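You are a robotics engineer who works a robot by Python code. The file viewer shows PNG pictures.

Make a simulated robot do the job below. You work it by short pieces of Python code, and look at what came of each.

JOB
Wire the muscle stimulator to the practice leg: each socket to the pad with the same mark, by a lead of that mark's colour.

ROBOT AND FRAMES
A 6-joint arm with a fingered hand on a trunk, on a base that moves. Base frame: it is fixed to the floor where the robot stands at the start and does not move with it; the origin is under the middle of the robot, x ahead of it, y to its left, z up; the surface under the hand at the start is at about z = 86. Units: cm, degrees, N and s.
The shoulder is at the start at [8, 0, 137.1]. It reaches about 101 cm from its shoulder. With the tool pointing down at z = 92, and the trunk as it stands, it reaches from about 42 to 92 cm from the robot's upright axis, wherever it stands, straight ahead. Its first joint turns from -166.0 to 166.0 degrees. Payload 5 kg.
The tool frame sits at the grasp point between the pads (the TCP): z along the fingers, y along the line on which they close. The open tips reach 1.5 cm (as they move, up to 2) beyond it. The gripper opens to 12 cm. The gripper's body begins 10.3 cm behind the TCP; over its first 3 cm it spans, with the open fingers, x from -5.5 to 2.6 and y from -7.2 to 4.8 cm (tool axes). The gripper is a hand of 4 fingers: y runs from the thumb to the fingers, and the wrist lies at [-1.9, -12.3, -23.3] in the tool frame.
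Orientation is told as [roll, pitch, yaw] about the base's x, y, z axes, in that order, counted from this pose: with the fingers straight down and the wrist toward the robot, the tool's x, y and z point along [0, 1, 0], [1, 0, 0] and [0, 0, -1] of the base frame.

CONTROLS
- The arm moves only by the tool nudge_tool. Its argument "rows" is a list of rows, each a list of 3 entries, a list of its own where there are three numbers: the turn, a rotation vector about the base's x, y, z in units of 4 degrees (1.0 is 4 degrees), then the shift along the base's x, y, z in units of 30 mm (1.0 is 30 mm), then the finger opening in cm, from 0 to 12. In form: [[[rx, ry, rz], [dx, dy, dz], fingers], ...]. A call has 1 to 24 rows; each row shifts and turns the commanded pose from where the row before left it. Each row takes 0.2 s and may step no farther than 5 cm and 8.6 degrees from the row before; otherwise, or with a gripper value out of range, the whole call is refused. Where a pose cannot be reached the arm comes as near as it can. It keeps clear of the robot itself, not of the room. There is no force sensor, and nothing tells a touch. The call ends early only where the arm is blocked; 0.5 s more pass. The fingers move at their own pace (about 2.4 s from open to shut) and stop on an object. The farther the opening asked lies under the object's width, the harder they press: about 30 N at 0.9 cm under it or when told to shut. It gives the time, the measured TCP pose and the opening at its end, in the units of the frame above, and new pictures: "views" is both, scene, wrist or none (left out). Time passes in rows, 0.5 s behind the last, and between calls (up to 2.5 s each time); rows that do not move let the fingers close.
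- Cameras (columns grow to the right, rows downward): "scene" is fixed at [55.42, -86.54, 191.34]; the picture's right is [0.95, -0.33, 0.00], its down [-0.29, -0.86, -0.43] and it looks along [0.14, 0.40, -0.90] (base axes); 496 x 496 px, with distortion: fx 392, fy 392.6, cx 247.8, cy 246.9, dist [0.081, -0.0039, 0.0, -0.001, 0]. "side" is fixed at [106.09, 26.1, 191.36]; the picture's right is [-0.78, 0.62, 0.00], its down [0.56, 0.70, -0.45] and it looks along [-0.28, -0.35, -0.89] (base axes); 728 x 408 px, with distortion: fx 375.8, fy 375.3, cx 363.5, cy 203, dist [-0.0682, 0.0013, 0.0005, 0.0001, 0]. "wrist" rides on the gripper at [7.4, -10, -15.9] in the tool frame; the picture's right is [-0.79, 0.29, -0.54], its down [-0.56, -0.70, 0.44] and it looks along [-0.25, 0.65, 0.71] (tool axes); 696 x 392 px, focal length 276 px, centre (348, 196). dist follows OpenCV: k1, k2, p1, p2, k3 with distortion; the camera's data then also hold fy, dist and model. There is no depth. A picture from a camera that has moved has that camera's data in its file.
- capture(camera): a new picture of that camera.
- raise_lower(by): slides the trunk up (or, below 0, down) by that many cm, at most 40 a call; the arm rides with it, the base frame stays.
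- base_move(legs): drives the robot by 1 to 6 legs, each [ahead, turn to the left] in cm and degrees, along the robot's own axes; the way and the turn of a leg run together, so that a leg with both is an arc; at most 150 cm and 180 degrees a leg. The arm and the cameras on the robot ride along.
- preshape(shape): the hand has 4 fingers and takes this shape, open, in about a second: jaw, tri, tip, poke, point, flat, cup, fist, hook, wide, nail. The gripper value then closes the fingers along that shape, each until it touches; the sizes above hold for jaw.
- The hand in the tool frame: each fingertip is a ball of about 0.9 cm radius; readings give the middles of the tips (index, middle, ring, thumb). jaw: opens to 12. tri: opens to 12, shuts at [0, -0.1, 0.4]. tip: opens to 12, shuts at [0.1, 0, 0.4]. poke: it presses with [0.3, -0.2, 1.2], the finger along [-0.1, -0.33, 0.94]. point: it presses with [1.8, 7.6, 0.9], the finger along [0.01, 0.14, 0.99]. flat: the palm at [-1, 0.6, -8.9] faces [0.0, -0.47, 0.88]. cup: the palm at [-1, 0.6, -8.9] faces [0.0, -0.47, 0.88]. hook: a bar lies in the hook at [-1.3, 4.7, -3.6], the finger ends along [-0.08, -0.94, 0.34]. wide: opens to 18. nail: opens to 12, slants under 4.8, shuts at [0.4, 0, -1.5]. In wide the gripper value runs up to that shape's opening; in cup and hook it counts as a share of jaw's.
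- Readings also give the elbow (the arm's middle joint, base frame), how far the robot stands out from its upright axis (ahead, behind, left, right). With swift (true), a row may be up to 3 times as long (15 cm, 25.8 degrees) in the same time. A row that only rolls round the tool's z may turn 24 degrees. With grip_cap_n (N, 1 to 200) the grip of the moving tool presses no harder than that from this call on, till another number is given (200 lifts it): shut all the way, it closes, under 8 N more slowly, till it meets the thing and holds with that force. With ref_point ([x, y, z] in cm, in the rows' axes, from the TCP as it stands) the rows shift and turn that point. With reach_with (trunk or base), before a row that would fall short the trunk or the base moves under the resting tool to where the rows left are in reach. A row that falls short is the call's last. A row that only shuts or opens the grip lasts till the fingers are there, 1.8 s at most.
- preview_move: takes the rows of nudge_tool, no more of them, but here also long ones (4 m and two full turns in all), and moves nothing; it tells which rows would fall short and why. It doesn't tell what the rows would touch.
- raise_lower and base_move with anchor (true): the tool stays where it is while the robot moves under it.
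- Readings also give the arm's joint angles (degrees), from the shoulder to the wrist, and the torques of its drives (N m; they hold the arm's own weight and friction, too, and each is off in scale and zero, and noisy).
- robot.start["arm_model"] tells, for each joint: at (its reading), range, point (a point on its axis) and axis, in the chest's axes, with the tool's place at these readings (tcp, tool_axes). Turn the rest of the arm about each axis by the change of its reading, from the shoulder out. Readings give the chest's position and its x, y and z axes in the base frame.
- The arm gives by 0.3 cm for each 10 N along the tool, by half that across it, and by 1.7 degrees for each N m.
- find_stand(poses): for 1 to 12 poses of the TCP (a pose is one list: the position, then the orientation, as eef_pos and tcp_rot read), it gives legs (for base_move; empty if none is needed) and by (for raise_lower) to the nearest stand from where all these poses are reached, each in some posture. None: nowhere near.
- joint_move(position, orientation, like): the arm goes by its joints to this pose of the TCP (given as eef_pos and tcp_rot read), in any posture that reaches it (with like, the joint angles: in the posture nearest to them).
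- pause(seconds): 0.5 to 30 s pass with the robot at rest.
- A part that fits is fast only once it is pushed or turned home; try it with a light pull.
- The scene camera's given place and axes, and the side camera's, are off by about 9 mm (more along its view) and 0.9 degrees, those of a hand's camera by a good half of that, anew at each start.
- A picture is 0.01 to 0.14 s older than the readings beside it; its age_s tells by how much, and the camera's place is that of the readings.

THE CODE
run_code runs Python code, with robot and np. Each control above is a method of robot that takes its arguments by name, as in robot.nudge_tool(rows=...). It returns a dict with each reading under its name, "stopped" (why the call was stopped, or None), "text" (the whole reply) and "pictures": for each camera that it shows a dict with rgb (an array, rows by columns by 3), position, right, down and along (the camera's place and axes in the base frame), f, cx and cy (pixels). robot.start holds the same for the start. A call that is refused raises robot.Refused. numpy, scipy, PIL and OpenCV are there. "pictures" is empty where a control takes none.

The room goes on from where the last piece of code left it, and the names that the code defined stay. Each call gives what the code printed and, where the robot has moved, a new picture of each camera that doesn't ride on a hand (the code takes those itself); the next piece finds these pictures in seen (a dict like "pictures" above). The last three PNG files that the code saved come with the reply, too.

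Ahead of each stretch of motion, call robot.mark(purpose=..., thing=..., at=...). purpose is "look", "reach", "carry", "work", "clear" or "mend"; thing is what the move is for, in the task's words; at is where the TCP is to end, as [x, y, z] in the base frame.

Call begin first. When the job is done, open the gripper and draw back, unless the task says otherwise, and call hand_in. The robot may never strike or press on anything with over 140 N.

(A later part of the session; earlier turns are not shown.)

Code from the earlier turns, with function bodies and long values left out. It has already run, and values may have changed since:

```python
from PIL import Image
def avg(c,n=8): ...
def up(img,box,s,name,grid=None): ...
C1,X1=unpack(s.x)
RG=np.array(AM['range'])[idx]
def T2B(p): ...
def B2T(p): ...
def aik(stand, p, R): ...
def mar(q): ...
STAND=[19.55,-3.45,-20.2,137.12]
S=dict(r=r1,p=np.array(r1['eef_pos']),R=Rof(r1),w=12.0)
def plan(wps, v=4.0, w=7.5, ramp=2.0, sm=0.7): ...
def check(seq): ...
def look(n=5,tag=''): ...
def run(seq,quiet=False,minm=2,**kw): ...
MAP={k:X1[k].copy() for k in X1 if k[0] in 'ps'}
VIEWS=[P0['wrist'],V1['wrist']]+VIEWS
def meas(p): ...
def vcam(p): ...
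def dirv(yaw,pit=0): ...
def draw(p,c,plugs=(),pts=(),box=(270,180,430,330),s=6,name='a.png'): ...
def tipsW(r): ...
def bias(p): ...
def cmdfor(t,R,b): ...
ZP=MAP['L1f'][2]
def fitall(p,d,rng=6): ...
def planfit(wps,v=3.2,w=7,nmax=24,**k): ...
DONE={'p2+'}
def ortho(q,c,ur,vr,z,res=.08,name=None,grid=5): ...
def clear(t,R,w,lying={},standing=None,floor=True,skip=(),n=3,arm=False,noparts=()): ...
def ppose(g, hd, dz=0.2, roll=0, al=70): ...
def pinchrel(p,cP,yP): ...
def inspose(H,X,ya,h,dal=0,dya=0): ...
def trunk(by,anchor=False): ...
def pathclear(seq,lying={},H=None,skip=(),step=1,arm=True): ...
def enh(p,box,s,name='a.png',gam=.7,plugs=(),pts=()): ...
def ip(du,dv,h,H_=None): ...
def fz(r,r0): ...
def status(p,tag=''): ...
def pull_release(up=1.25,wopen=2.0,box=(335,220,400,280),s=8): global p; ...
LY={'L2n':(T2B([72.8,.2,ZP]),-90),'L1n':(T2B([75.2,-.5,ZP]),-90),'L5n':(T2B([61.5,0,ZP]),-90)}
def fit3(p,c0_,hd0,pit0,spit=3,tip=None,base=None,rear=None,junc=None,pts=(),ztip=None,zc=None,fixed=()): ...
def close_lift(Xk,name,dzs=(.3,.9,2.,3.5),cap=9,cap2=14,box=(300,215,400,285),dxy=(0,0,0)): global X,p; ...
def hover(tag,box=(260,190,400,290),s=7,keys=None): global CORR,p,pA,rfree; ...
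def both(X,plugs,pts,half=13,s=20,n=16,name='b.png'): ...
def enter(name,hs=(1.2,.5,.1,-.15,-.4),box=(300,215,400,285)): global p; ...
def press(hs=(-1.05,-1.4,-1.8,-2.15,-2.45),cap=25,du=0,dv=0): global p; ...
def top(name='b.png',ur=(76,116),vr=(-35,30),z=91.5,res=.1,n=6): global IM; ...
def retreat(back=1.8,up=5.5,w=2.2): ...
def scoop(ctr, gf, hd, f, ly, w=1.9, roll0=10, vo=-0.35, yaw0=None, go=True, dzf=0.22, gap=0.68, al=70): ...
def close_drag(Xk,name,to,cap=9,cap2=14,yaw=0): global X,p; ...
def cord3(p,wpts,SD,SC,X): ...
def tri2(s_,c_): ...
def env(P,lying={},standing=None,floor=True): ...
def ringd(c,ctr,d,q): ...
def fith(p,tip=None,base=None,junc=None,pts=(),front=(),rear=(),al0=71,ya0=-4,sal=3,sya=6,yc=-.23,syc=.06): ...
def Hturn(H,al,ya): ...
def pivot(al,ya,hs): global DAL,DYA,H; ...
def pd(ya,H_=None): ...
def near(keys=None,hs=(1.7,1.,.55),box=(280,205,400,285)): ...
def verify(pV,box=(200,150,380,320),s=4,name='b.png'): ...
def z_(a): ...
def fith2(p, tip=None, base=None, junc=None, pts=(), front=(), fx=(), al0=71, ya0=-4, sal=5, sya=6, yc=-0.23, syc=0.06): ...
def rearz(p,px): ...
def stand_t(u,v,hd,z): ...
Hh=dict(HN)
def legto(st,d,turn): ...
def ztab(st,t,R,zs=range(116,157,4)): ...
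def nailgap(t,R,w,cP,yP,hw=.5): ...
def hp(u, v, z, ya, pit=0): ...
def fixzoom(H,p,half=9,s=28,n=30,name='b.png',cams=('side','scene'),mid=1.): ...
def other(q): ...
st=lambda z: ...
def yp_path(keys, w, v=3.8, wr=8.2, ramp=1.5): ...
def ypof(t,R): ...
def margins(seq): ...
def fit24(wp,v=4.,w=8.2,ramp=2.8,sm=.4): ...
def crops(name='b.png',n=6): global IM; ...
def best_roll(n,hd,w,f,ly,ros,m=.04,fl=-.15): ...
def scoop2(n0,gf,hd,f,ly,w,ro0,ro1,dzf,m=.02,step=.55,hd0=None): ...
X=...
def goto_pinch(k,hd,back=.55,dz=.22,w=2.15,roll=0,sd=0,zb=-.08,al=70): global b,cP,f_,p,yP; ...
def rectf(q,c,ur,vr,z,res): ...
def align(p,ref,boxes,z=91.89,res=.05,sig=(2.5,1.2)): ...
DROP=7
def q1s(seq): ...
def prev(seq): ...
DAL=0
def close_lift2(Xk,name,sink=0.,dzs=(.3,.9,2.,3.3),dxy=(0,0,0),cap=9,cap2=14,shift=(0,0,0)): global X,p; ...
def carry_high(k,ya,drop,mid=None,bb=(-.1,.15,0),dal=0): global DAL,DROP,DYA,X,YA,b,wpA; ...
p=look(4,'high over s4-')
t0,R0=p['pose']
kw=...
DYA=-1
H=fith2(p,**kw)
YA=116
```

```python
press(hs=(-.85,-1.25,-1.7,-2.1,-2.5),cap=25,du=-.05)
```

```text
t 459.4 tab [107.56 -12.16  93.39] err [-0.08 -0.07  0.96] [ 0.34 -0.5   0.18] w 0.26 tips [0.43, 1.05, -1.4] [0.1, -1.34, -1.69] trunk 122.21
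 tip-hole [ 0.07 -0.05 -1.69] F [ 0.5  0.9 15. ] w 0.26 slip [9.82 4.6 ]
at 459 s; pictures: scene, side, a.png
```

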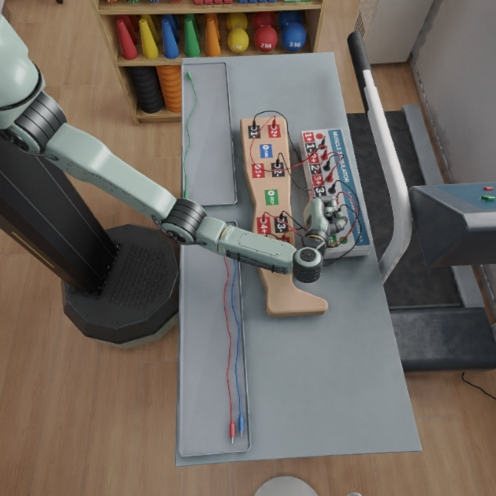

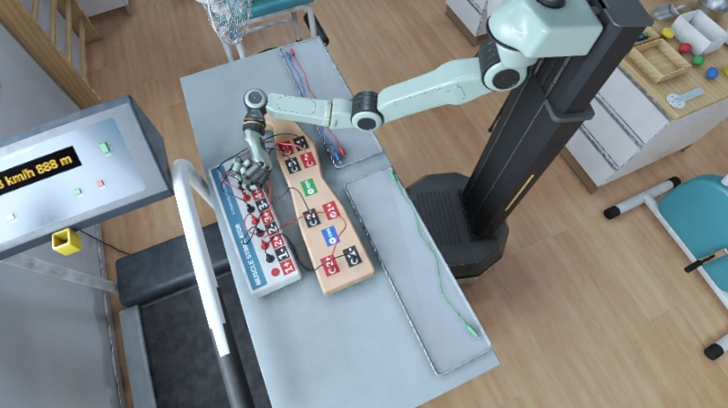

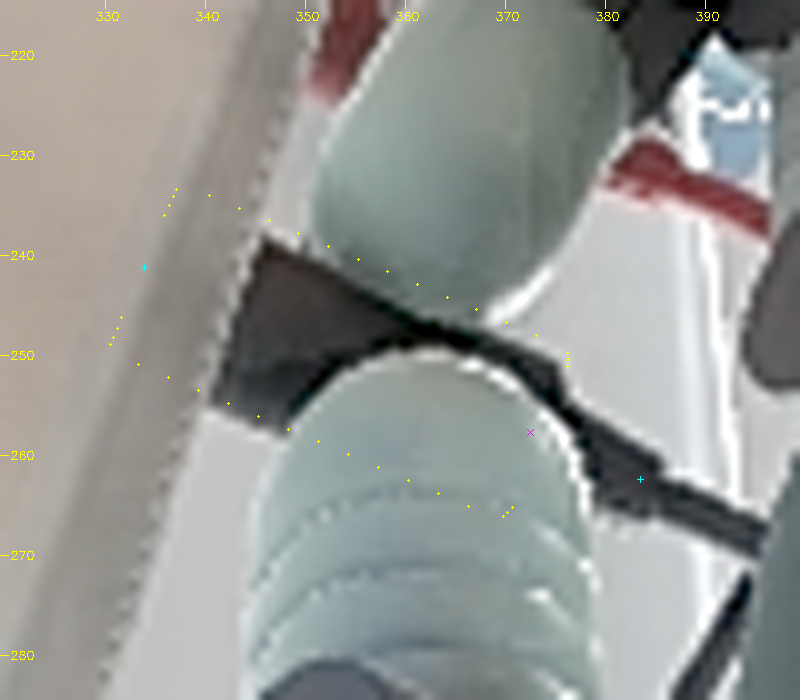

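```python
pull_release(up=1.2,wopen=1.9,box=(325,220,400,280)); DONE.add('s4-')
seq=plan(retreat(back=2.2,up=6,w=2.05),v=3); print(pathclear(seq,LY,skip=('s4-',))); r=run(seq); pV=look(4,'verify s4-'); verify(pV,box=(0,0,450,392),s=2,name='c.png'); crops()
```

```text
t 460.3 tab [107.6  -12.11  93.74] err [-0.04 -0.03  0.11] [0.3  0.04 0.18] w 0.17 tips [0.68, 0.96, -1.32] [0.34, -1.34, -1.62] trunk 122.19
pull F [ 1.   0.9 -0.7] rise 0.35
t 461.3 tab [107.44 -12.09  93.42] err [-0.2  -0.01  0.09] [-0.06 -0.13  0.08] w 0.79 tips [0.78, 1.34, -1.29] [0.45, -1.72, -1.6] trunk 122.2
((0.89, 'stim', 'idx1'), 0)
t 463.2 tab [105.59 -13.12  99.57] err [-0.07 -0.07  0.24] [-0.1  -0.04  0.08] w 2.08 tips [0.38, 1.92, -1.52] [0.36, -2.0, -1.56] trunk 122.2
at 463 s; pictures: scene, side, a.png, c.png, b.png
```

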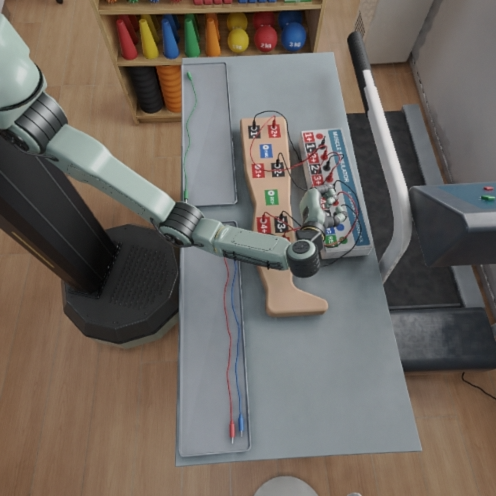

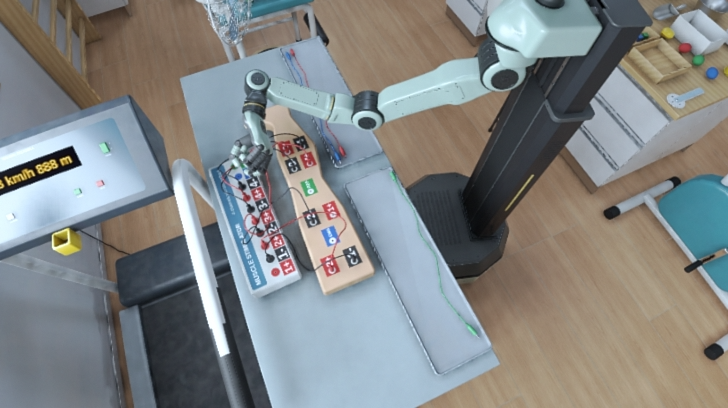

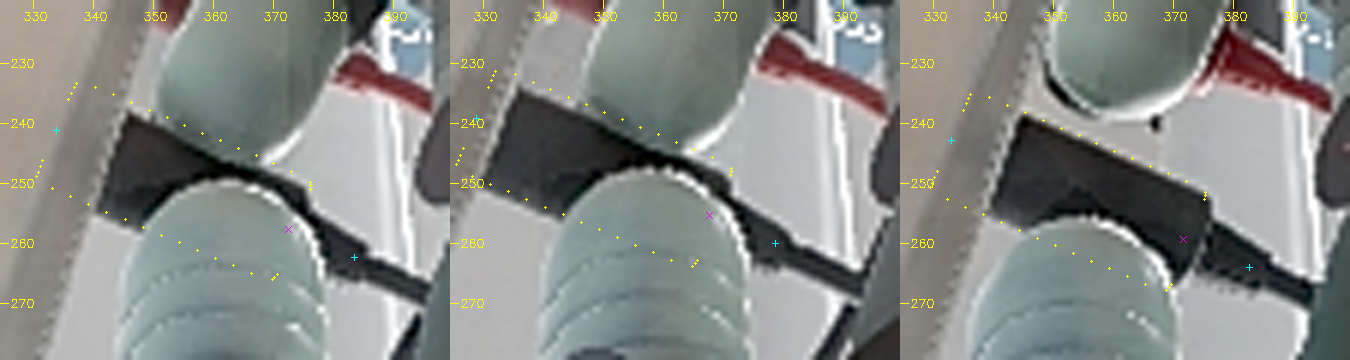

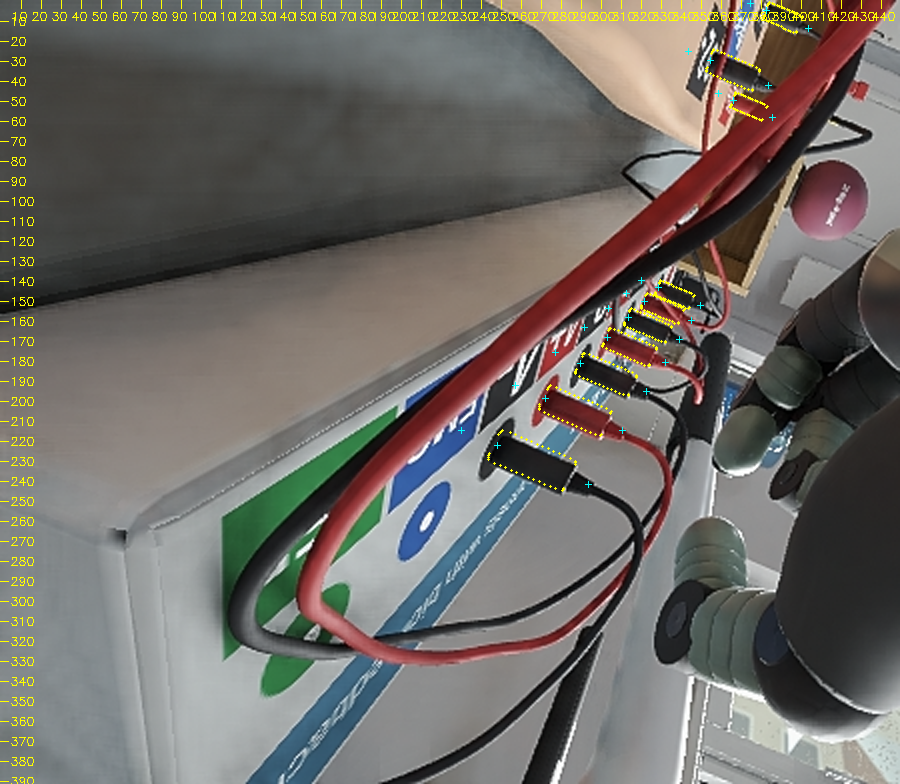

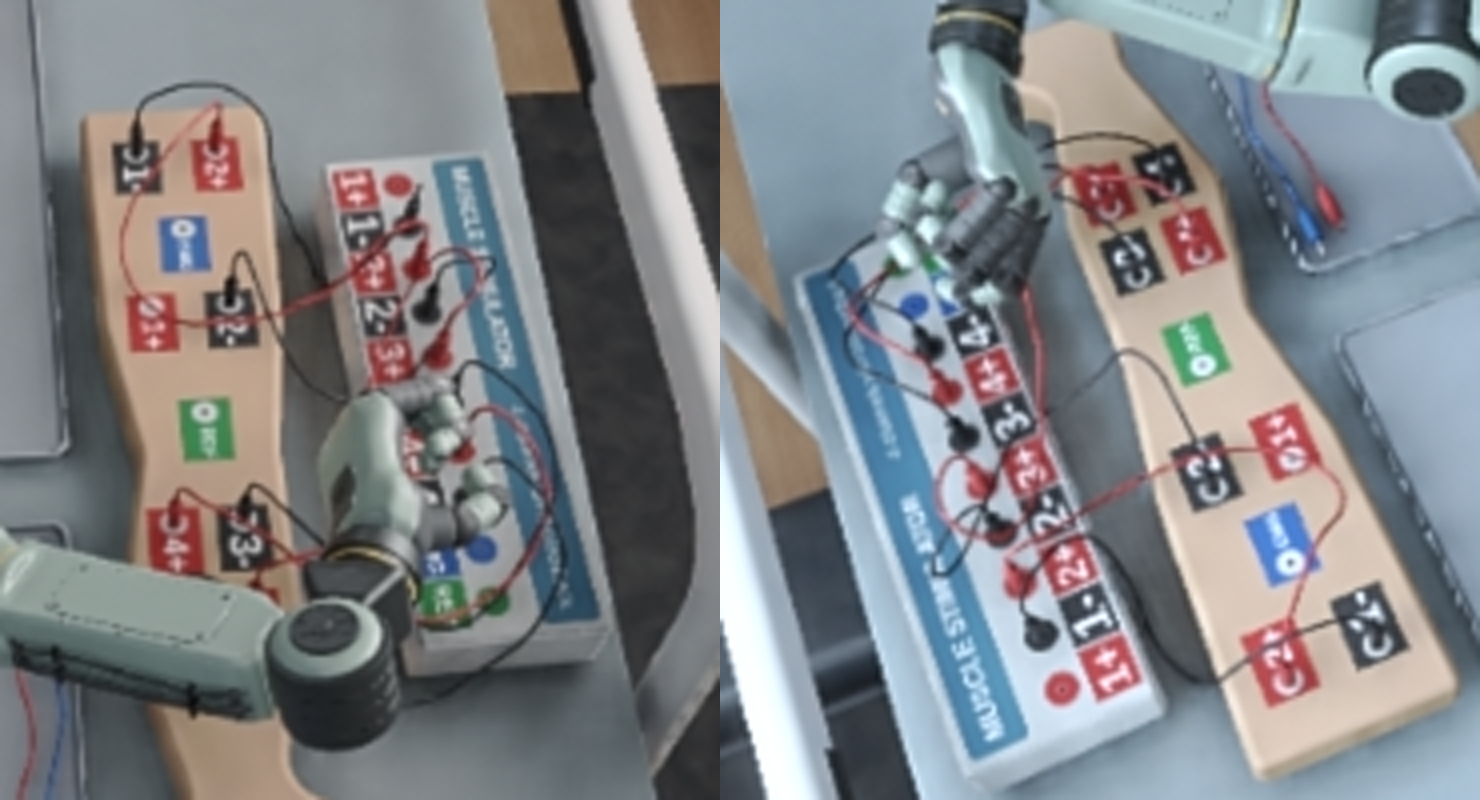

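```python
verify(pV,box=(225,150,345,260),s=8,name='c.png')
robot.mark(purpose='reach',thing='red lead for 1+ in the right tray',at=[float(x) for x in T2B([69.6,-15.8,86])])
r=trunk(11); crops(); p=look(3,'up'); Image.fromarray(p['rgb']).save('a.png')
```

```text
t 465.1 trunk 133.02 tab [105.6  -13.16 110.44] err [-0.06 -0.11  0.11] w 2.08 None
at 465 s; pictures: scene, side, c.png, b.png, a.png
```

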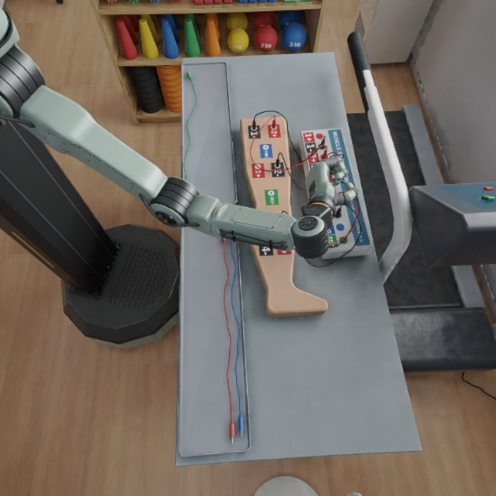

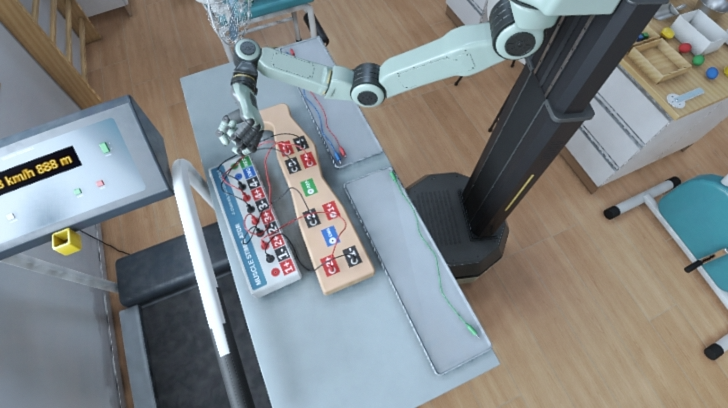

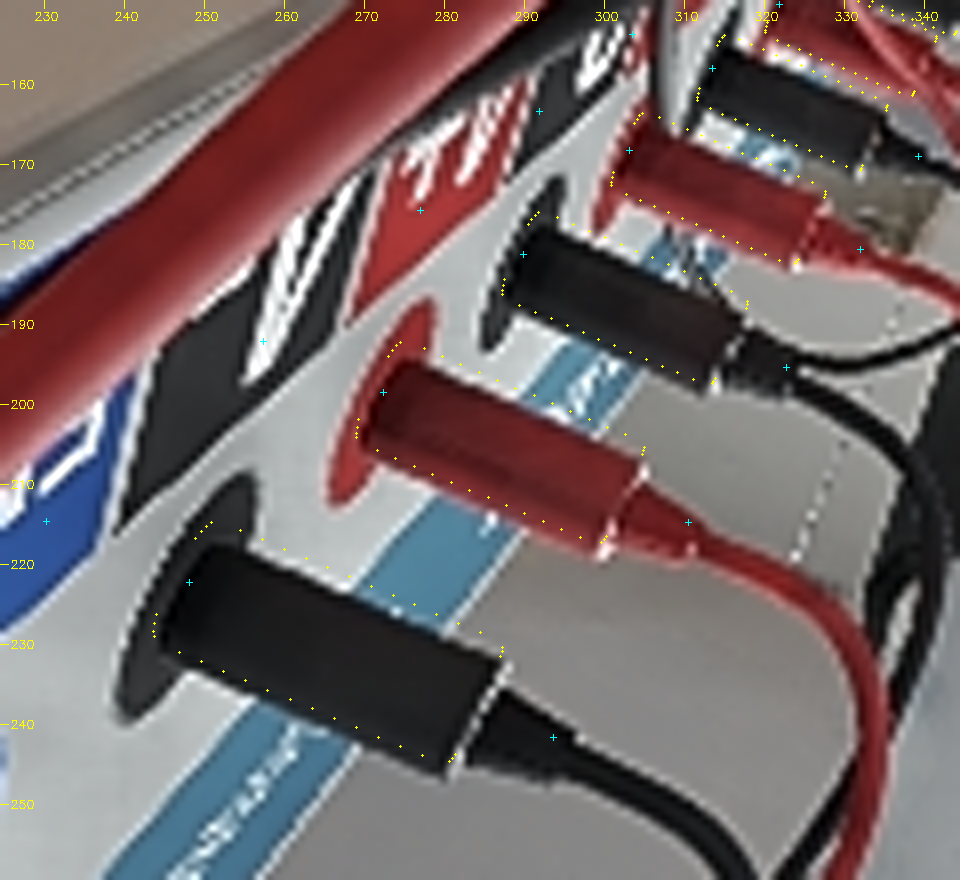

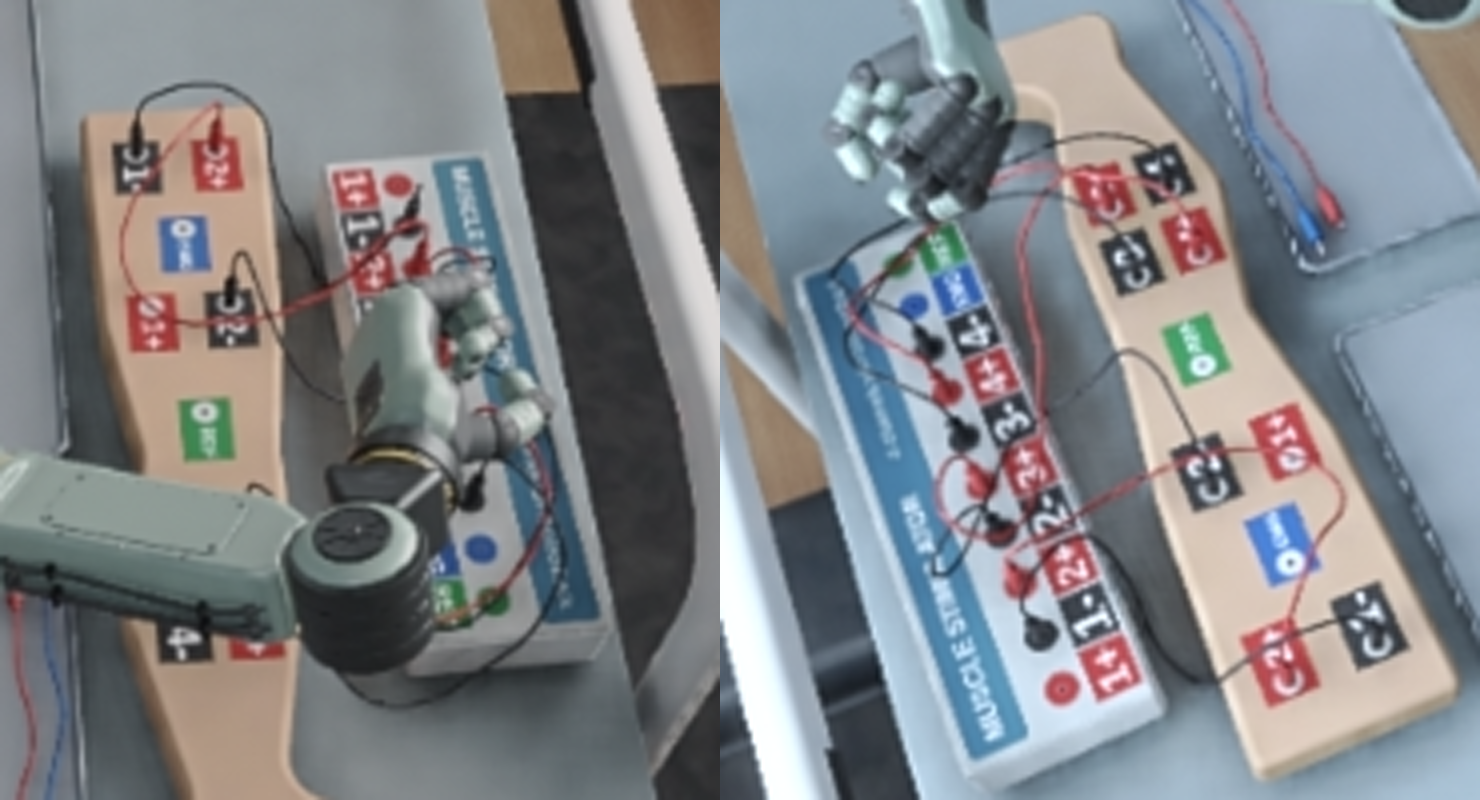

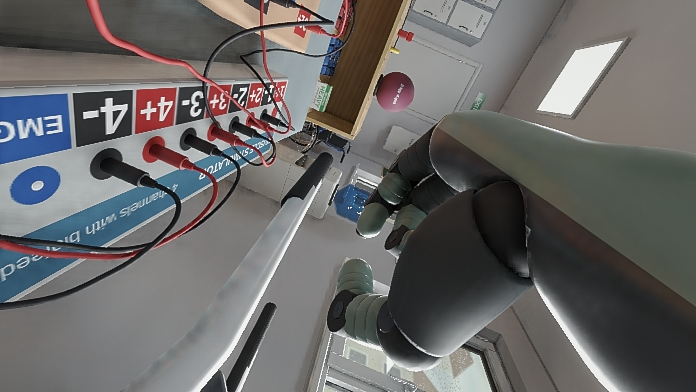

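```python
st147=list(STAND[:3])+[147]
for k,extra in(('p1+',[]),('pEMG',['p1+']),('pREF',['p1+','pEMG'])):
    o=[]
    for ya in range(20,121,10):
        t,R=inspose(Hh,MAP[k],ya,-1.6); c=clear(t,R,.5,LY,standing=set(DONE)|set(extra),n=1,skip=('leg',))[0]; c2=clear(t+[0,0,.3],R,2.0,LY,standing=set(DONE)|set(extra),n=1,skip=('leg',))[0]; cl=[x for x in clear(t,R,.5,{},standing=(),n=5) if x[1]=='leg'][0][0]
        q=aik(st147,t,R); o.append('%d: %.1f %s/%s|%.1f leg%.1f m%d q%d'%(ya,c[0],c[1],c[2],c2[0],cl,mar(q),0 if q is None else q[4]))
    print(k,o)
IM=dict(scene=avg('scene',20),side=avg('side',20)); Image.fromarray(np.hstack([ortho(IM[c],C1[c],(78,98),(-6,26),91.11,.045,grid=2) for c in('scene','side')])).save('b.png')
for v_ in VIEWS:
    if v_['tag'] in('R4n hover',): Image.fromarray(up(v_['rgb'],(270,0,440,110),6,None,10)).save('a.png')
```

```text
p1+ ['20: 2.0 table/cam|2.0 leg0.8 m50 q-64', '30: 2.0 table/cam|2.3 leg0.8 m57 q-52', '40: 2.0 table/cam|2.3 leg0.8 m52 q-39', '50: 2.0 table/cam|2.3 leg0.8 m49 q-24', '60: 2.0 table/cam|2.3 leg0.8 m47 q-12', '70: 1.8 L5n/cam|2.1 leg0.8 m46 q-17', '80: 2.0 table/cam|2.3 leg0.8 m24 q-32', '90: 1.2 rimL/cam|1.5 leg0.8 m17 q-48', '100: 2.3 rimR/cam|2.5 leg0.8 m12 q-62', '110: 1.2 rimR/cam|1.5 leg0.8 m8 q-75', '120: 1.2 R1n/cam|1.4 leg0.8 m4 q-86']
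pEMG ['20: -0.5 p1-/palm|-0.3 leg0.8 m45 q-69', '30: -1.1 p1-/palm|-0.8 leg0.8 m56 q-58', '40: -1.3 p1-/palm|-1.1 leg0.8 m62 q-46', '50: -1.1 p1-/palm|-0.9 leg0.8 m57 q-32', '60: 0.1 p1-/idx3|0.0 leg0.8 m54 q-19', '70: 0.7 p1-/idx3|0.6 leg0.8 m53 q-11', '80: 1.2 p1-/idx3|0.8 leg0.8 m38 q-21', '90: 1.1 p1+/th2|0.8 leg0.8 m22 q-36', '100: 0.1 p1+/thenar|0.2 leg0.8 m15 q-50', '110: -0.9 p1+/thenar|-0.7 leg0.8 m10 q-63', '120: -1.6 p1+/thenar|-1.6 leg0.8 m6 q-75']
pREF ['20: -0.7 p1+/palm|-0.4 leg0.8 m60 q-50', '30: -0.4 p1+/palm|-0.2 leg0.8 m55 q-37', '40: 0.1 p1+/palm|0.2 leg0.8 m52 q-22', '50: 0.6 p1+/palm|0.7 leg0.8 m50 q-11', '60: 1.2 rimL/cam|1.5 leg0.8 m45 q-18', '70: 2.2 rimR/cam|2.4 leg0.8 m25 q-33', '80: 1.2 rimR/cam|1.5 leg0.8 m17 q-48', '90: 1.6 R2n/cam|1.9 leg0.8 m12 q-61', '100: 0.8 R2n/cam|1.1 leg0.8 m7 q-74', '110: 1.0 p4+/thenar|1.1 leg0.8 m3 q-85', '120: 0.2 p4+/thenar|0.2 leg0.8 m-1 q-94']
Traceback (most recent call last):
  File "code284", line 10, in <module>
    if v_['tag'] in('R4n hover',): Image.fromarray(up(v_['rgb'],(270,0,440,110),6,None,10)).save('a.png')
       ~~^^^^^^^
KeyError: 'tag'
at 465 s; pictures: b.png
```

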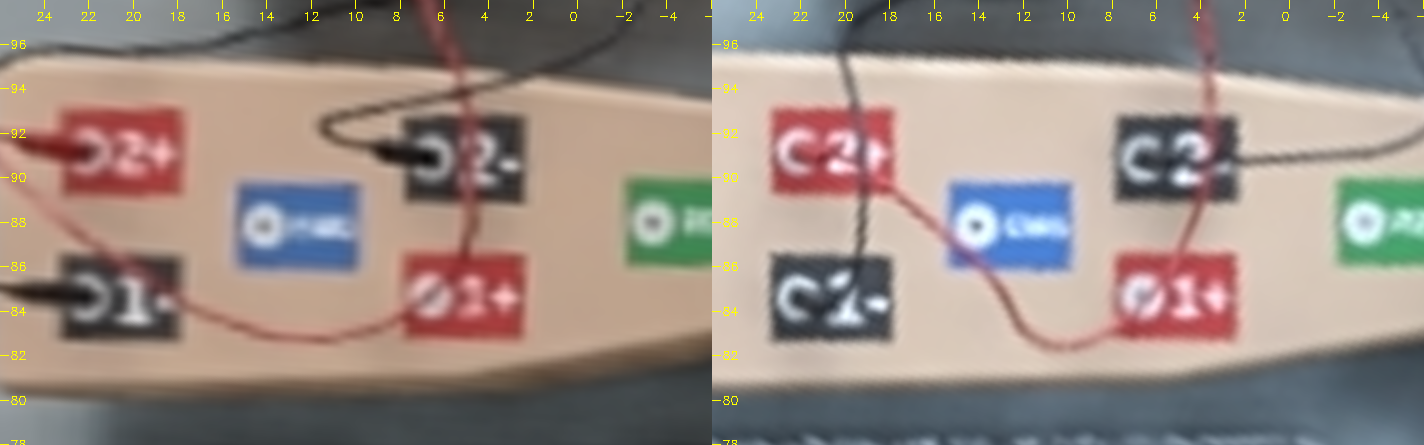

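```python
cP,yP=LY['R2n']; ly={k:v for k,v in LY.items() if k!='R2n'}; ST=list(STAND); STAND[3]=147
for hd,hd0,gu in((96,96,70),(90,85,70.3),(85,75,70.8),(80,70,71)):
    print(hd,gu); W=scoop2(cP+.78*dirv(0)-.45*dirv(90),T2B([gu,-15.9,0]),hd,'i',ly,2.05,12,0,.24,hd0=hd0,m=.02); print(margins(W),q1s(W))
STAND[:]=ST
```

```text
96 70
sweep 2.4 [(12, 0.89, [0.86, 0.5]), (10, 0.78, [0.69, 0.43]), (7, 0.75, [0.6, 0.44]), (5, 0.71, [0.51, 0.45]), (2, 0.72, [0.47, 0.5])] [(-0.21, 'R1n', 'idx2'), (1.25, 'rimR', 'idx2'), (4.87, 'leg', 'idx2')]
[36, 34, 33, 31, 30, 29] [-3, -3, -3, -3, -2, -2]
90 70.3
sweep 2.0 [(12, 0.73, [0.7, 0.34]), (9, 0.6, [0.5, 0.26]), (6, 0.55, [0.38, 0.26]), (3, 0.62, [0.38, 0.39])] [(-0.23, 'R1n', 'idx1'), (1.06, 'rimR', 'idx2'), (4.52, 'leg', 'idx2')]
[44, 42, 39, 35, 33] [-8, -7, -6, -5, -4]
85 70.8
sweep 1.5 [(12, 0.65, [0.62, 0.26]), (8, 0.61, [0.48, 0.29]), (4, 0.65, [0.43, 0.4])] [(-0.48, 'R1n', 'idx1'), (0.75, 'rimR', 'idx2'), (4.03, 'leg', 'idx2')]
[41, 41, 41, 36] [-13, -10, -8, -5]
80 71
sweep 1.3 [(12, 0.61, [0.58, 0.22]), (8, 0.57, [0.44, 0.25]), (4, 0.65, [0.43, 0.4])] [(-0.38, 'R1n', 'idx1'), (0.66, 'rimR', 'idx2'), (3.88, 'leg', 'idx2')]
[39, 39, 40, 40] [-15, -12, -10, -7]
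at 465 s; pictures: none, as the robot has not moved
```

```python
r=trunk(14)
W=scoop2(cP+.78*dirv(0)-.4*dirv(90),T2B([69.3,-15.9,0]),94,'i',ly,2.05,12,0,.24,hd0=88,m=.02)
tH,RH=W[0][0]+[0,0,2.8],W[0][1]; k0=ypof(S['p'],S['R']); kH=ypof(tH,RH); print(np.round(k0,1),np.round(kH,1))
wpA=yp_path([k0,(91,-15,114,68,25),(77,-16,101,14,72),(kH[0]+.6,kH[1],93.5,1,88)],2.05)[:-8]+[(tH+[0,0,2.3]+T2B([.6,0,0]),RH,2.05,.8),(tH,RH,2.05,.6)]
seq,kw_=fit24(wpA,v=4.2,ramp=2); print(check(seq),min(q1s(seq)),pathclear(seq,LY)); assert min(q1s(seq))>-13
r=run(seq,minm=6,**kw_); p=look(2); p=look(8,'R2n hover')
draw(p,vcam(p),[(LY[k][0],dirv(LY[k][1])) for k in('R2n','R1n')],[],(280,170,420,310),7)
```

```text
t 467.4 trunk 147.01 tab [105.86 -13.14 124.28] err [ 0.19 -0.09 -0.05] w 2.08 None
sweep 3.1 [(12, 0.85, [0.82, 0.46]), (10, 0.63, [0.55, 0.27]), (8, 0.53, [0.4, 0.21]), (6, 0.47, [0.3, 0.18]), (4, 0.41, [0.19, 0.16]), (2, 0.31, [0.04, 0.1])] [(0.3, 'R1n', 'idx2'), (1.72, 'rimR', 'idx2'), (5.54, 'leg', 'idx2')]
[104.2 -13.8 124.5 116.   -0.4] [ 72.1 -16.1  91.    2.1  89.6]
rows 23 max deg, cm [8.2 2.7]
(23, 'margin', np.float64(17.4), 'min|q6|', 75, 'maxstep', 11) -7 ((2.54, 'R1n', 'idx1'), 22)
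t 472.4 tab [ 72.43 -15.95  89.52] err [-0.15 -0.07  0.14] [-0.2  -0.19 -0.04] w 2.08 tips [0.38, 1.92, -1.52] [0.36, -2.0, -1.56] trunk 147.02
at 472 s; pictures: scene, side, a.png
```

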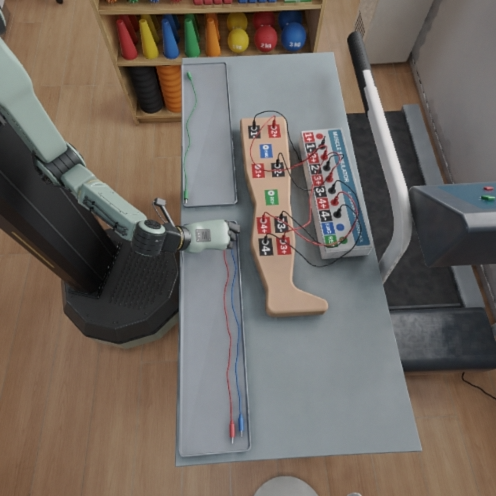

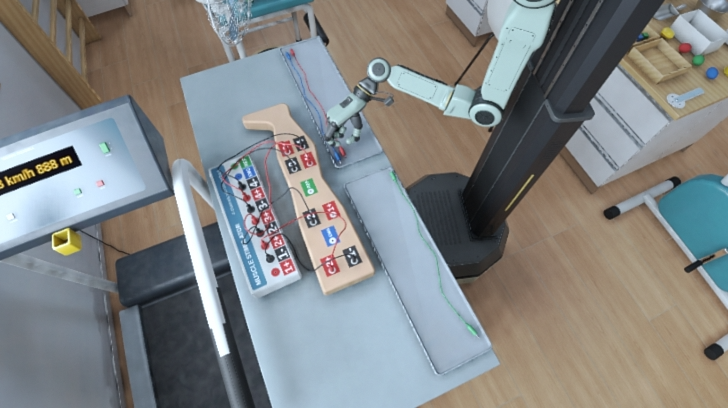

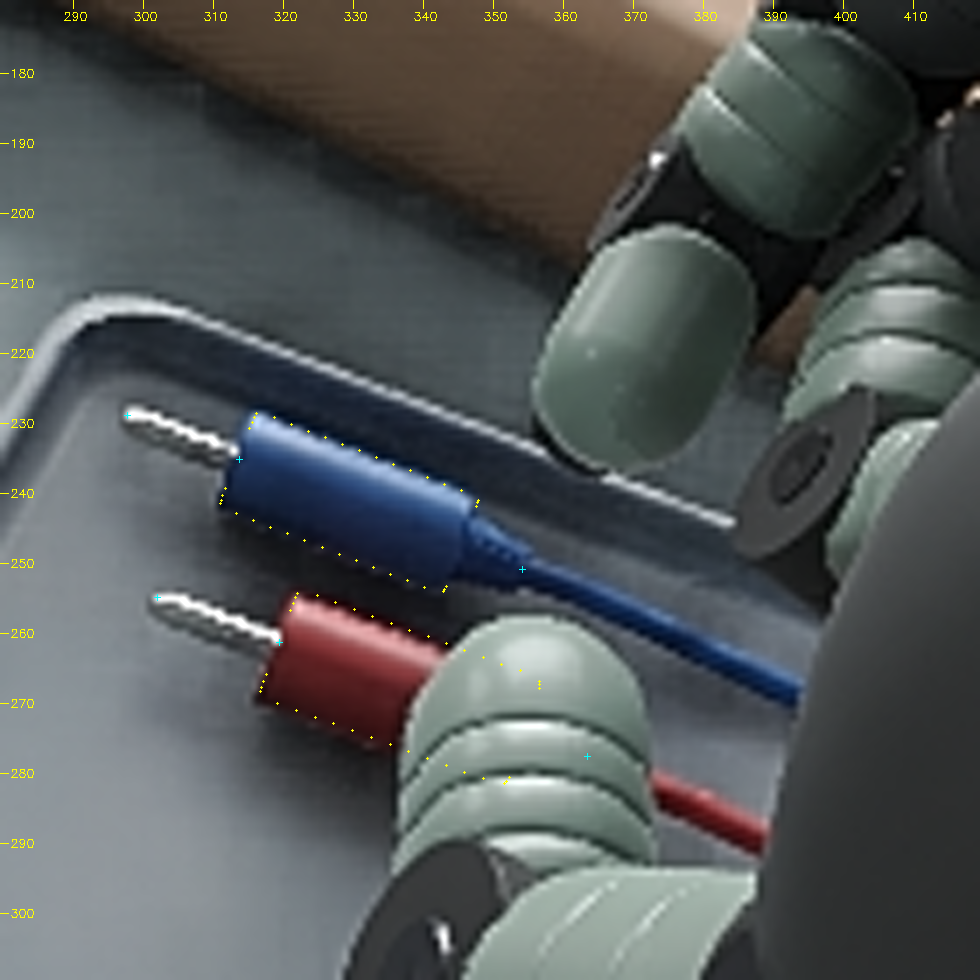

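```python
b=bias(p); print(B2T(b[0])); b=(b[0]*[.6,.6,0]+[0,0,.08],b[1])
seq=plan([(*cmdfor(W[0][0]+[0,0,1.1],W[0][1],b),2.05),(*cmdfor(*W[0],b),2.05,.35)],v=2,ramp=1,sm=.3)+[(*cmdfor(*x,b),2.05) for x in W[1:]]
r=run(seq); print(tipsW(r))
p=look(4,'swept R2n'); f_=fitall(p,{'R2n':(T2B([69.8,-15.3,ZP]),96)},rng=8); pinchrel(p,*f_['R2n'])
draw(p,vcam(p),[(c_,dirv(y)) for c_,y in f_.values()],[],(295,195,405,290),9)
```

```text
[-0.13 -0.07  0.15]
t 474.9 tab [ 69.4  -15.86  85.98] err [-0.05 -0.19  0.15] [ 0.11 -0.08 -0.11] w 2.08 tips [0.38, 1.92, -1.52] [0.36, -2.0, -1.56] trunk 147.01
[[ 71.33 -15.9   87.53]
 [ 67.42 -16.2   87.57]]
R2n [ 69.72 -15.46] 97.9 34 0.09
pinch: along -0.49  side(+=index) -0.47  dz 0.34  hand hd 93.9 plug 97.9
at 475 s; pictures: scene, side, a.png
```

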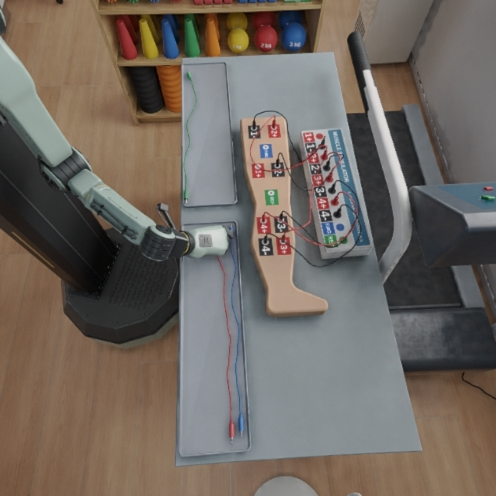

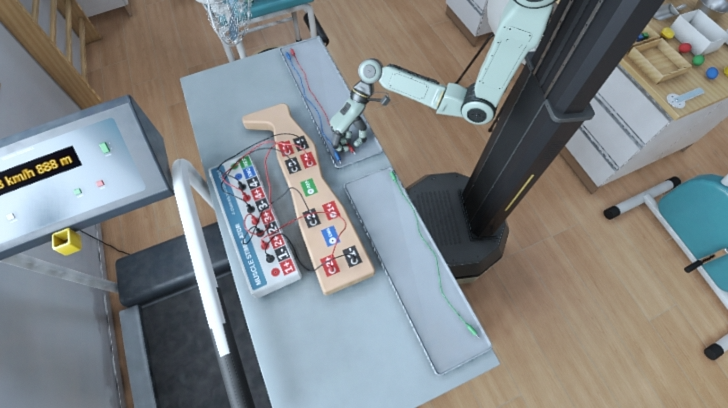

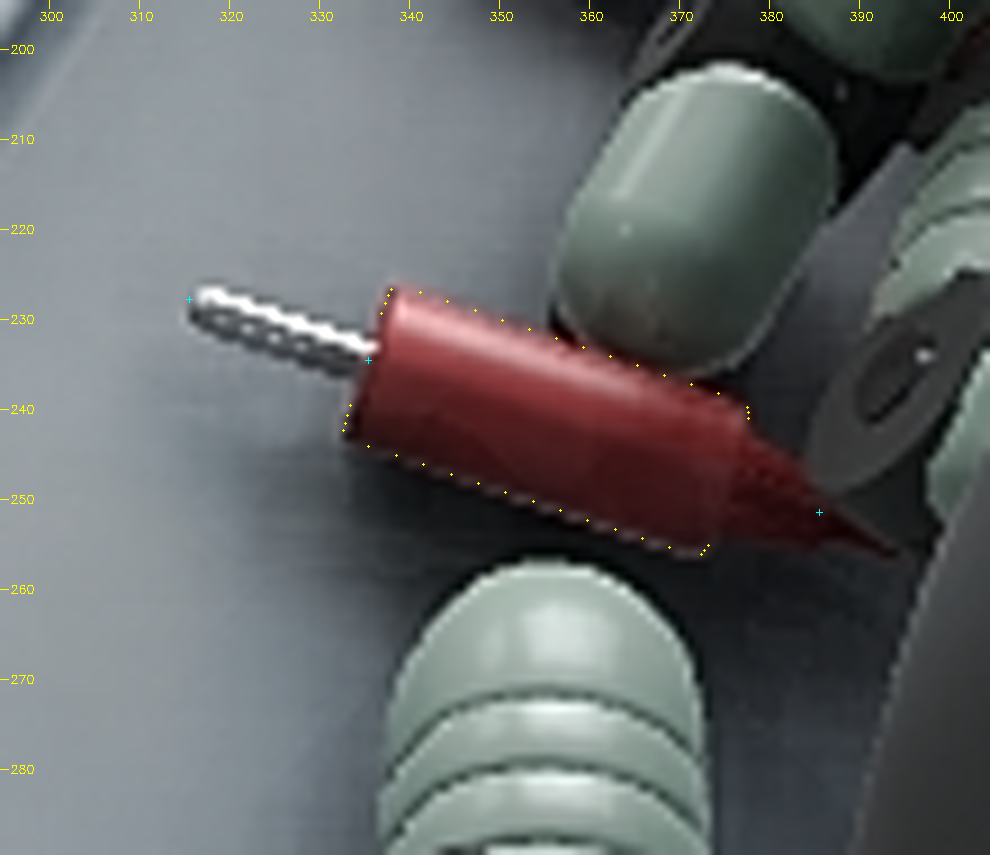

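```python
del LY['R2n']; close_lift2('p1+','red lead plug to pad 1+',sink=.03,dxy=(-.3,1.,0))
for u_,v_ in((69,-34),(71,-34),(67,-33),(69,-26),(71,-26),(67,-24)):
    for zt in(150,153,156):
        st_=list(STAND[:3])+[zt]; o=[]
        for hd in(-100,-90,-80,-70):
            q=aik(st_,*ppose(T2B([u_,v_,0]),hd)); q2=aik(st_,*ppose(T2B([u_,v_,0]),hd,3.2)); o.append('%d:%s'%(hd,'--' if q is None else '%d/%d(j%d) q1 %d'%(mar(q),mar(q2),np.minimum(q2-RG[:,0],RG[:,1]-q2).argmin(),q2[1])))
        print((u_,v_),zt,' '.join(o))
```

```text
t 476.8 tab [ 69.46 -15.83  85.91] err [ 0.02 -0.17  0.11] [ 0.11 -0.08 -0.11] w 0.5 tips [0.64, 0.97, -1.55] [0.29, -1.38, -1.72] trunk 147.02
[87.58 87.63]
t 478.0 tab [ 69.11 -14.7   89.25] err [-0.04 -0.04  0.15] [ 0.01 -0.09 -0.21] w 0.33 tips [0.48, 1.02, -1.39] [0.28, -1.38, -1.68] trunk 147.01
(69, -34) 150 -100:3/-2(j4) q1 27 -90:4/0(j4) q1 23 -80:7/3(j4) q1 19 -70:11/7(j4) q1 15
(69, -34) 153 -100:1/3(j4) q1 29 -90:10/4(j4) q1 24 -80:12/7(j4) q1 20 -70:16/11(j4) q1 15
(69, -34) 156 -100:-3/1(j5) q1 31 -90:7/10(j4) q1 26 -80:16/12(j4) q1 21 -70:20/16(j4) q1 16
(71, -34) 150 -100:2/0(j4) q1 31 -90:6/1(j4) q1 26 -80:8/4(j4) q1 22 -70:12/8(j4) q1 18
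(71, -34) 153 -100:-1/2(j5) q1 33 -90:8/6(j4) q1 28 -80:13/8(j4) q1 23 -70:16/12(j4) q1 18
(71, -34) 156 -100:-- -90:3/8(j5) q1 30 -80:14/13(j4) q1 24 -70:21/16(j4) q1 20
(67, -33) 150 -100:0/-4(j4) q1 23 -90:2/-1(j4) q1 20 -80:6/1(j4) q1 16 -70:10/6(j4) q1 12
(67, -33) 153 -100:3/0(j4) q1 24 -90:7/2(j4) q1 20 -80:10/6(j4) q1 16 -70:14/10(j4) q1 12
(67, -33) 156 -100:0/3(j5) q1 26 -90:8/7(j4) q1 21 -80:15/10(j4) q1 17 -70:19/14(j4) q1 13
(69, -26) 150 -100:-3/-8(j4) q1 22 -90:-1/-6(j4) q1 18 -80:0/-3(j4) q1 15 -70:4/0(j4) q1 11
(69, -26) 153 -100:-3/-3(j4) q1 23 -90:3/-1(j4) q1 19 -80:5/0(j4) q1 15 -70:9/4(j4) q1 11
(69, -26) 156 -100:-6/-3(j5) q1 24 -90:2/3(j4) q1 20 -80:10/5(j4) q1 16 -70:13/9(j4) q1 12
(71, -26) 150 -100:-2/-7(j4) q1 25 -90:0/-5(j4) q1 22 -80:1/-2(j4) q1 18 -70:5/1(j4) q1 14
(71, -26) 153 -100:-5/-2(j5) q1 26 -90:3/0(j4) q1 22 -80:6/1(j4) q1 18 -70:9/5(j4) q1 14
(71, -26) 156 -100:-7/-5(j5) q1 28 -90:0/3(j5) q1 24 -80:9/6(j4) q1 20 -70:14/9(j4) q1 15
(67, -24) 150 -100:-6/-11(j4) q1 18 -90:-4/-8(j4) q1 15 -80:-1/-5(j4) q1 11 -70:2/-1(j4) q1 8
(67, -24) 153 -100:-3/-6(j4) q1 18 -90:0/-4(j4) q1 15 -80:3/-1(j4) q1 12 -70:6/2(j4) q1 8
(67, -24) 156 -100:-6/-3(j5) q1 20 -90:2/0(j4) q1 16 -80:8/3(j4) q1 12 -70:11/6(j4) q1 8
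at 478 s; pictures: scene, side, a.png
```

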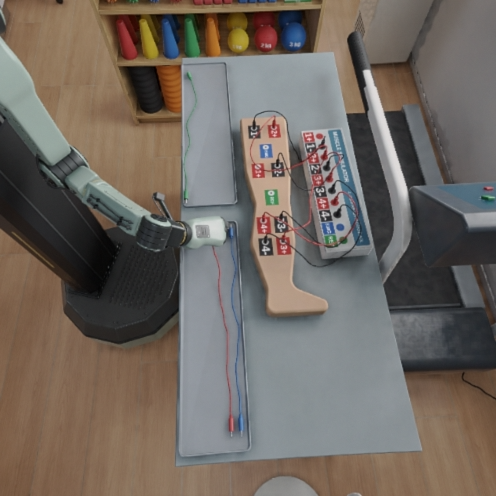

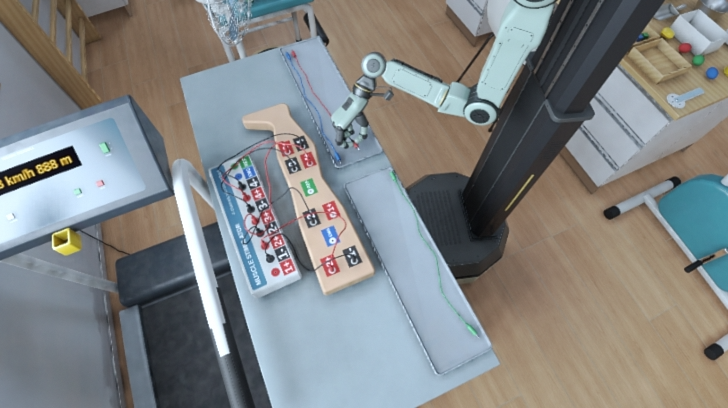

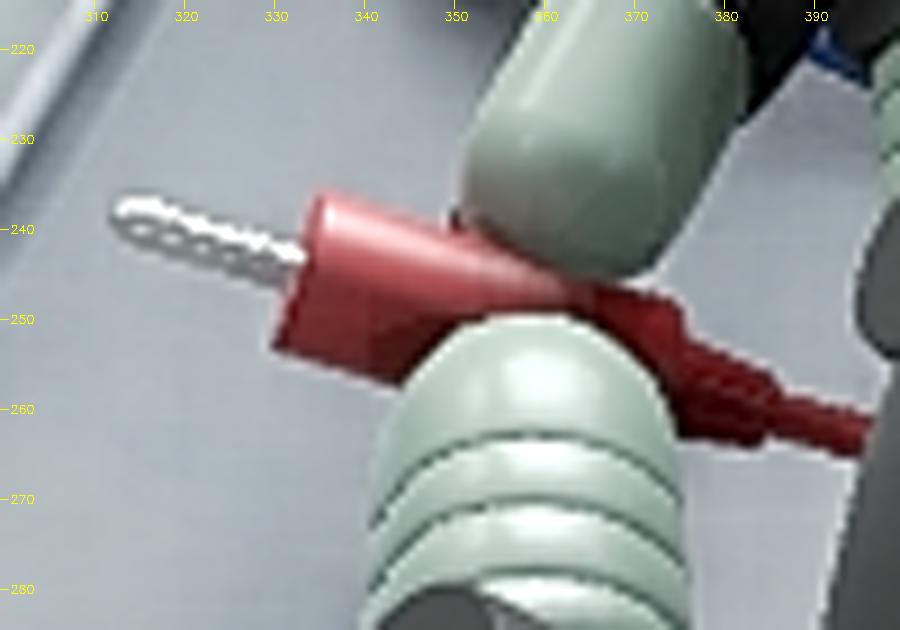

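```python
p['pose']=meas(p); H=fith2(p,tip=(311.8,238),base=(332.6,244.6),junc=(385,260.3),pts=[(331,253.6),(337,255.5),(343,257.2),(337,236.2),(346,238.9),(371,246.6)],yc=-.23,ya0=-5,al0=70.5,sal=3)
YA=45; DAL=0; DYA=0; b=(T2B([0,0,.1]),np.eye(3))
wp=[(*hp(69.5,-4,94.5,22,86),0.),(*hp(68,7,96,30,84),0.),(*hp(67.5,14,98.5,35,70),0.),(*hp(78,10,104,42,28),0.),ip(0,0,7),ip(0,0,3.2)+(.5,)]
seq=planfit(wp,v=3.2,w=7.8); print(check(seq),margins(seq),q1s(seq),pathclear(seq,LY)); print(prev(seq))
```

```text
in hand [ 0.65 -0.3  -1.02 69.16 -5.54] sd [0.04 0.06 0.1  2.93 1.74] tip [ 3.21 -0.57 -0.05] worst 1.4 back 0.42 off 0.38 tip-hole [-16.46 -18.33  -0.72] dir [-0.16  0.99 -0.01] [ 0.2 -0.1  0.3 -0.3 -0.1 -0.1 -1.4 -0.2  0.8  0.3 -0.1 -0.4 -0.5 -0.4 -0.1]
(23, 'margin', np.float64(14.3), 'min|q6|', 35, 'maxstep', 9) [26, 25, 25, 24, 24, 25, 23, 21, 18, 15, 14, 14, 14, 15, 16, 19, 22, 27, 32, 37, 39, 41, 41] [-5, -6, -7, -8, -9, -10, -11, -12, -13, -13, -12, -10, -9, -8, -7, -7, -8, -8, -9, -9, -9, -9, -9] ((3.27, 'table', 'idx1'), 0)
every row is in reach
fingertips at the last pose, as now bent (base frame): [[84.4, -14.6, 97.4], [80.7, -11.4, 100.8], [80.3, -11.6, 103.1], [82.2, -15.8, 97.5]]
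at 478 s; pictures: scene, side
```

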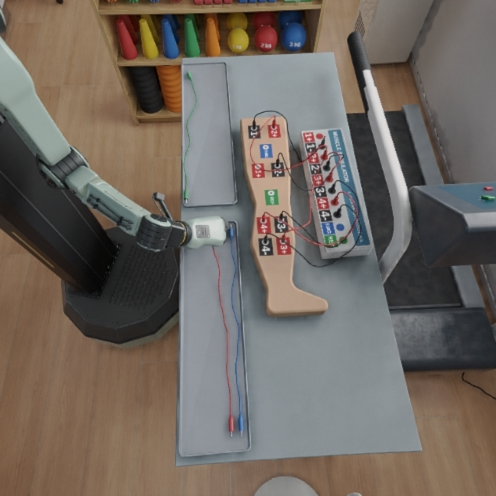

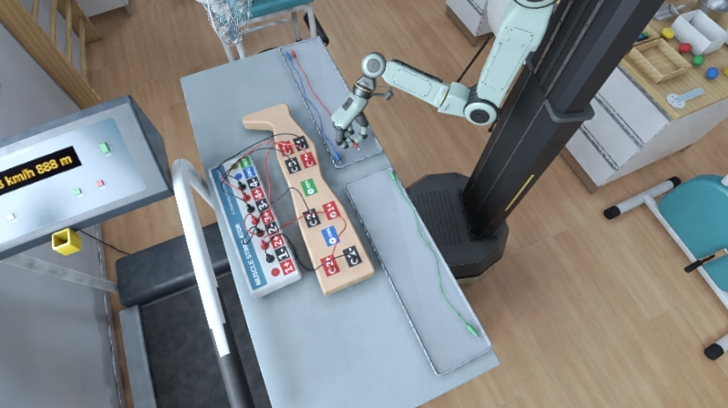

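```python
r=run(seq,minm=5)
hover('over p1+',box=(210,150,400,320),s=5,keys=('pREF','pEMG','p1+')); top('b.png',ur=(58,116),vr=(-50,30),z=87.3,res=.12)
t0,R0=p['pose']; enh(p,(295,218,395,278),10,name='c.png',gam=.6,plugs=[(t0+R0@H['c'],R0@H['d'])])
```

```text
t 483.2 tab [85.58  5.96 97.34] err [-0.14 -0.02  0.11] [ 0.01 -0.07  0.1 ] w 0.36 tips [0.48, 1.02, -1.39] [0.28, -1.38, -1.68] trunk 147.01
   p1+ [263.01 222.56] [-0.42  0.04] r 0.95 n 48 rms 0.013 con 125
   p2+ [335.97  33.95] [-0.86 -0.4 ] r 0.95 n 39 rms 0.017 con 69
   p2- [282.78 210.08] [-0.69  0.07] r 0.95 n 40 rms 0.017 con 90
   pEMG [303.2  118.71] [-0.6 -0.1] r 0.94 n 48 rms 0.015 con 131
   pREF [239.55 334.87] [-0.45  0.18] r 0.94 n 48 rms 0.011 con 118
pnp ['p1+', 'pEMG', 'pREF'] [0.11 0.03 0.07] res 0.5
tip-hole [-0.05 -0.03  3.3 ] bias [-0.06 -0.04  0.2 ]
at 483 s; pictures: scene, side, a.png, b.png, c.png
```

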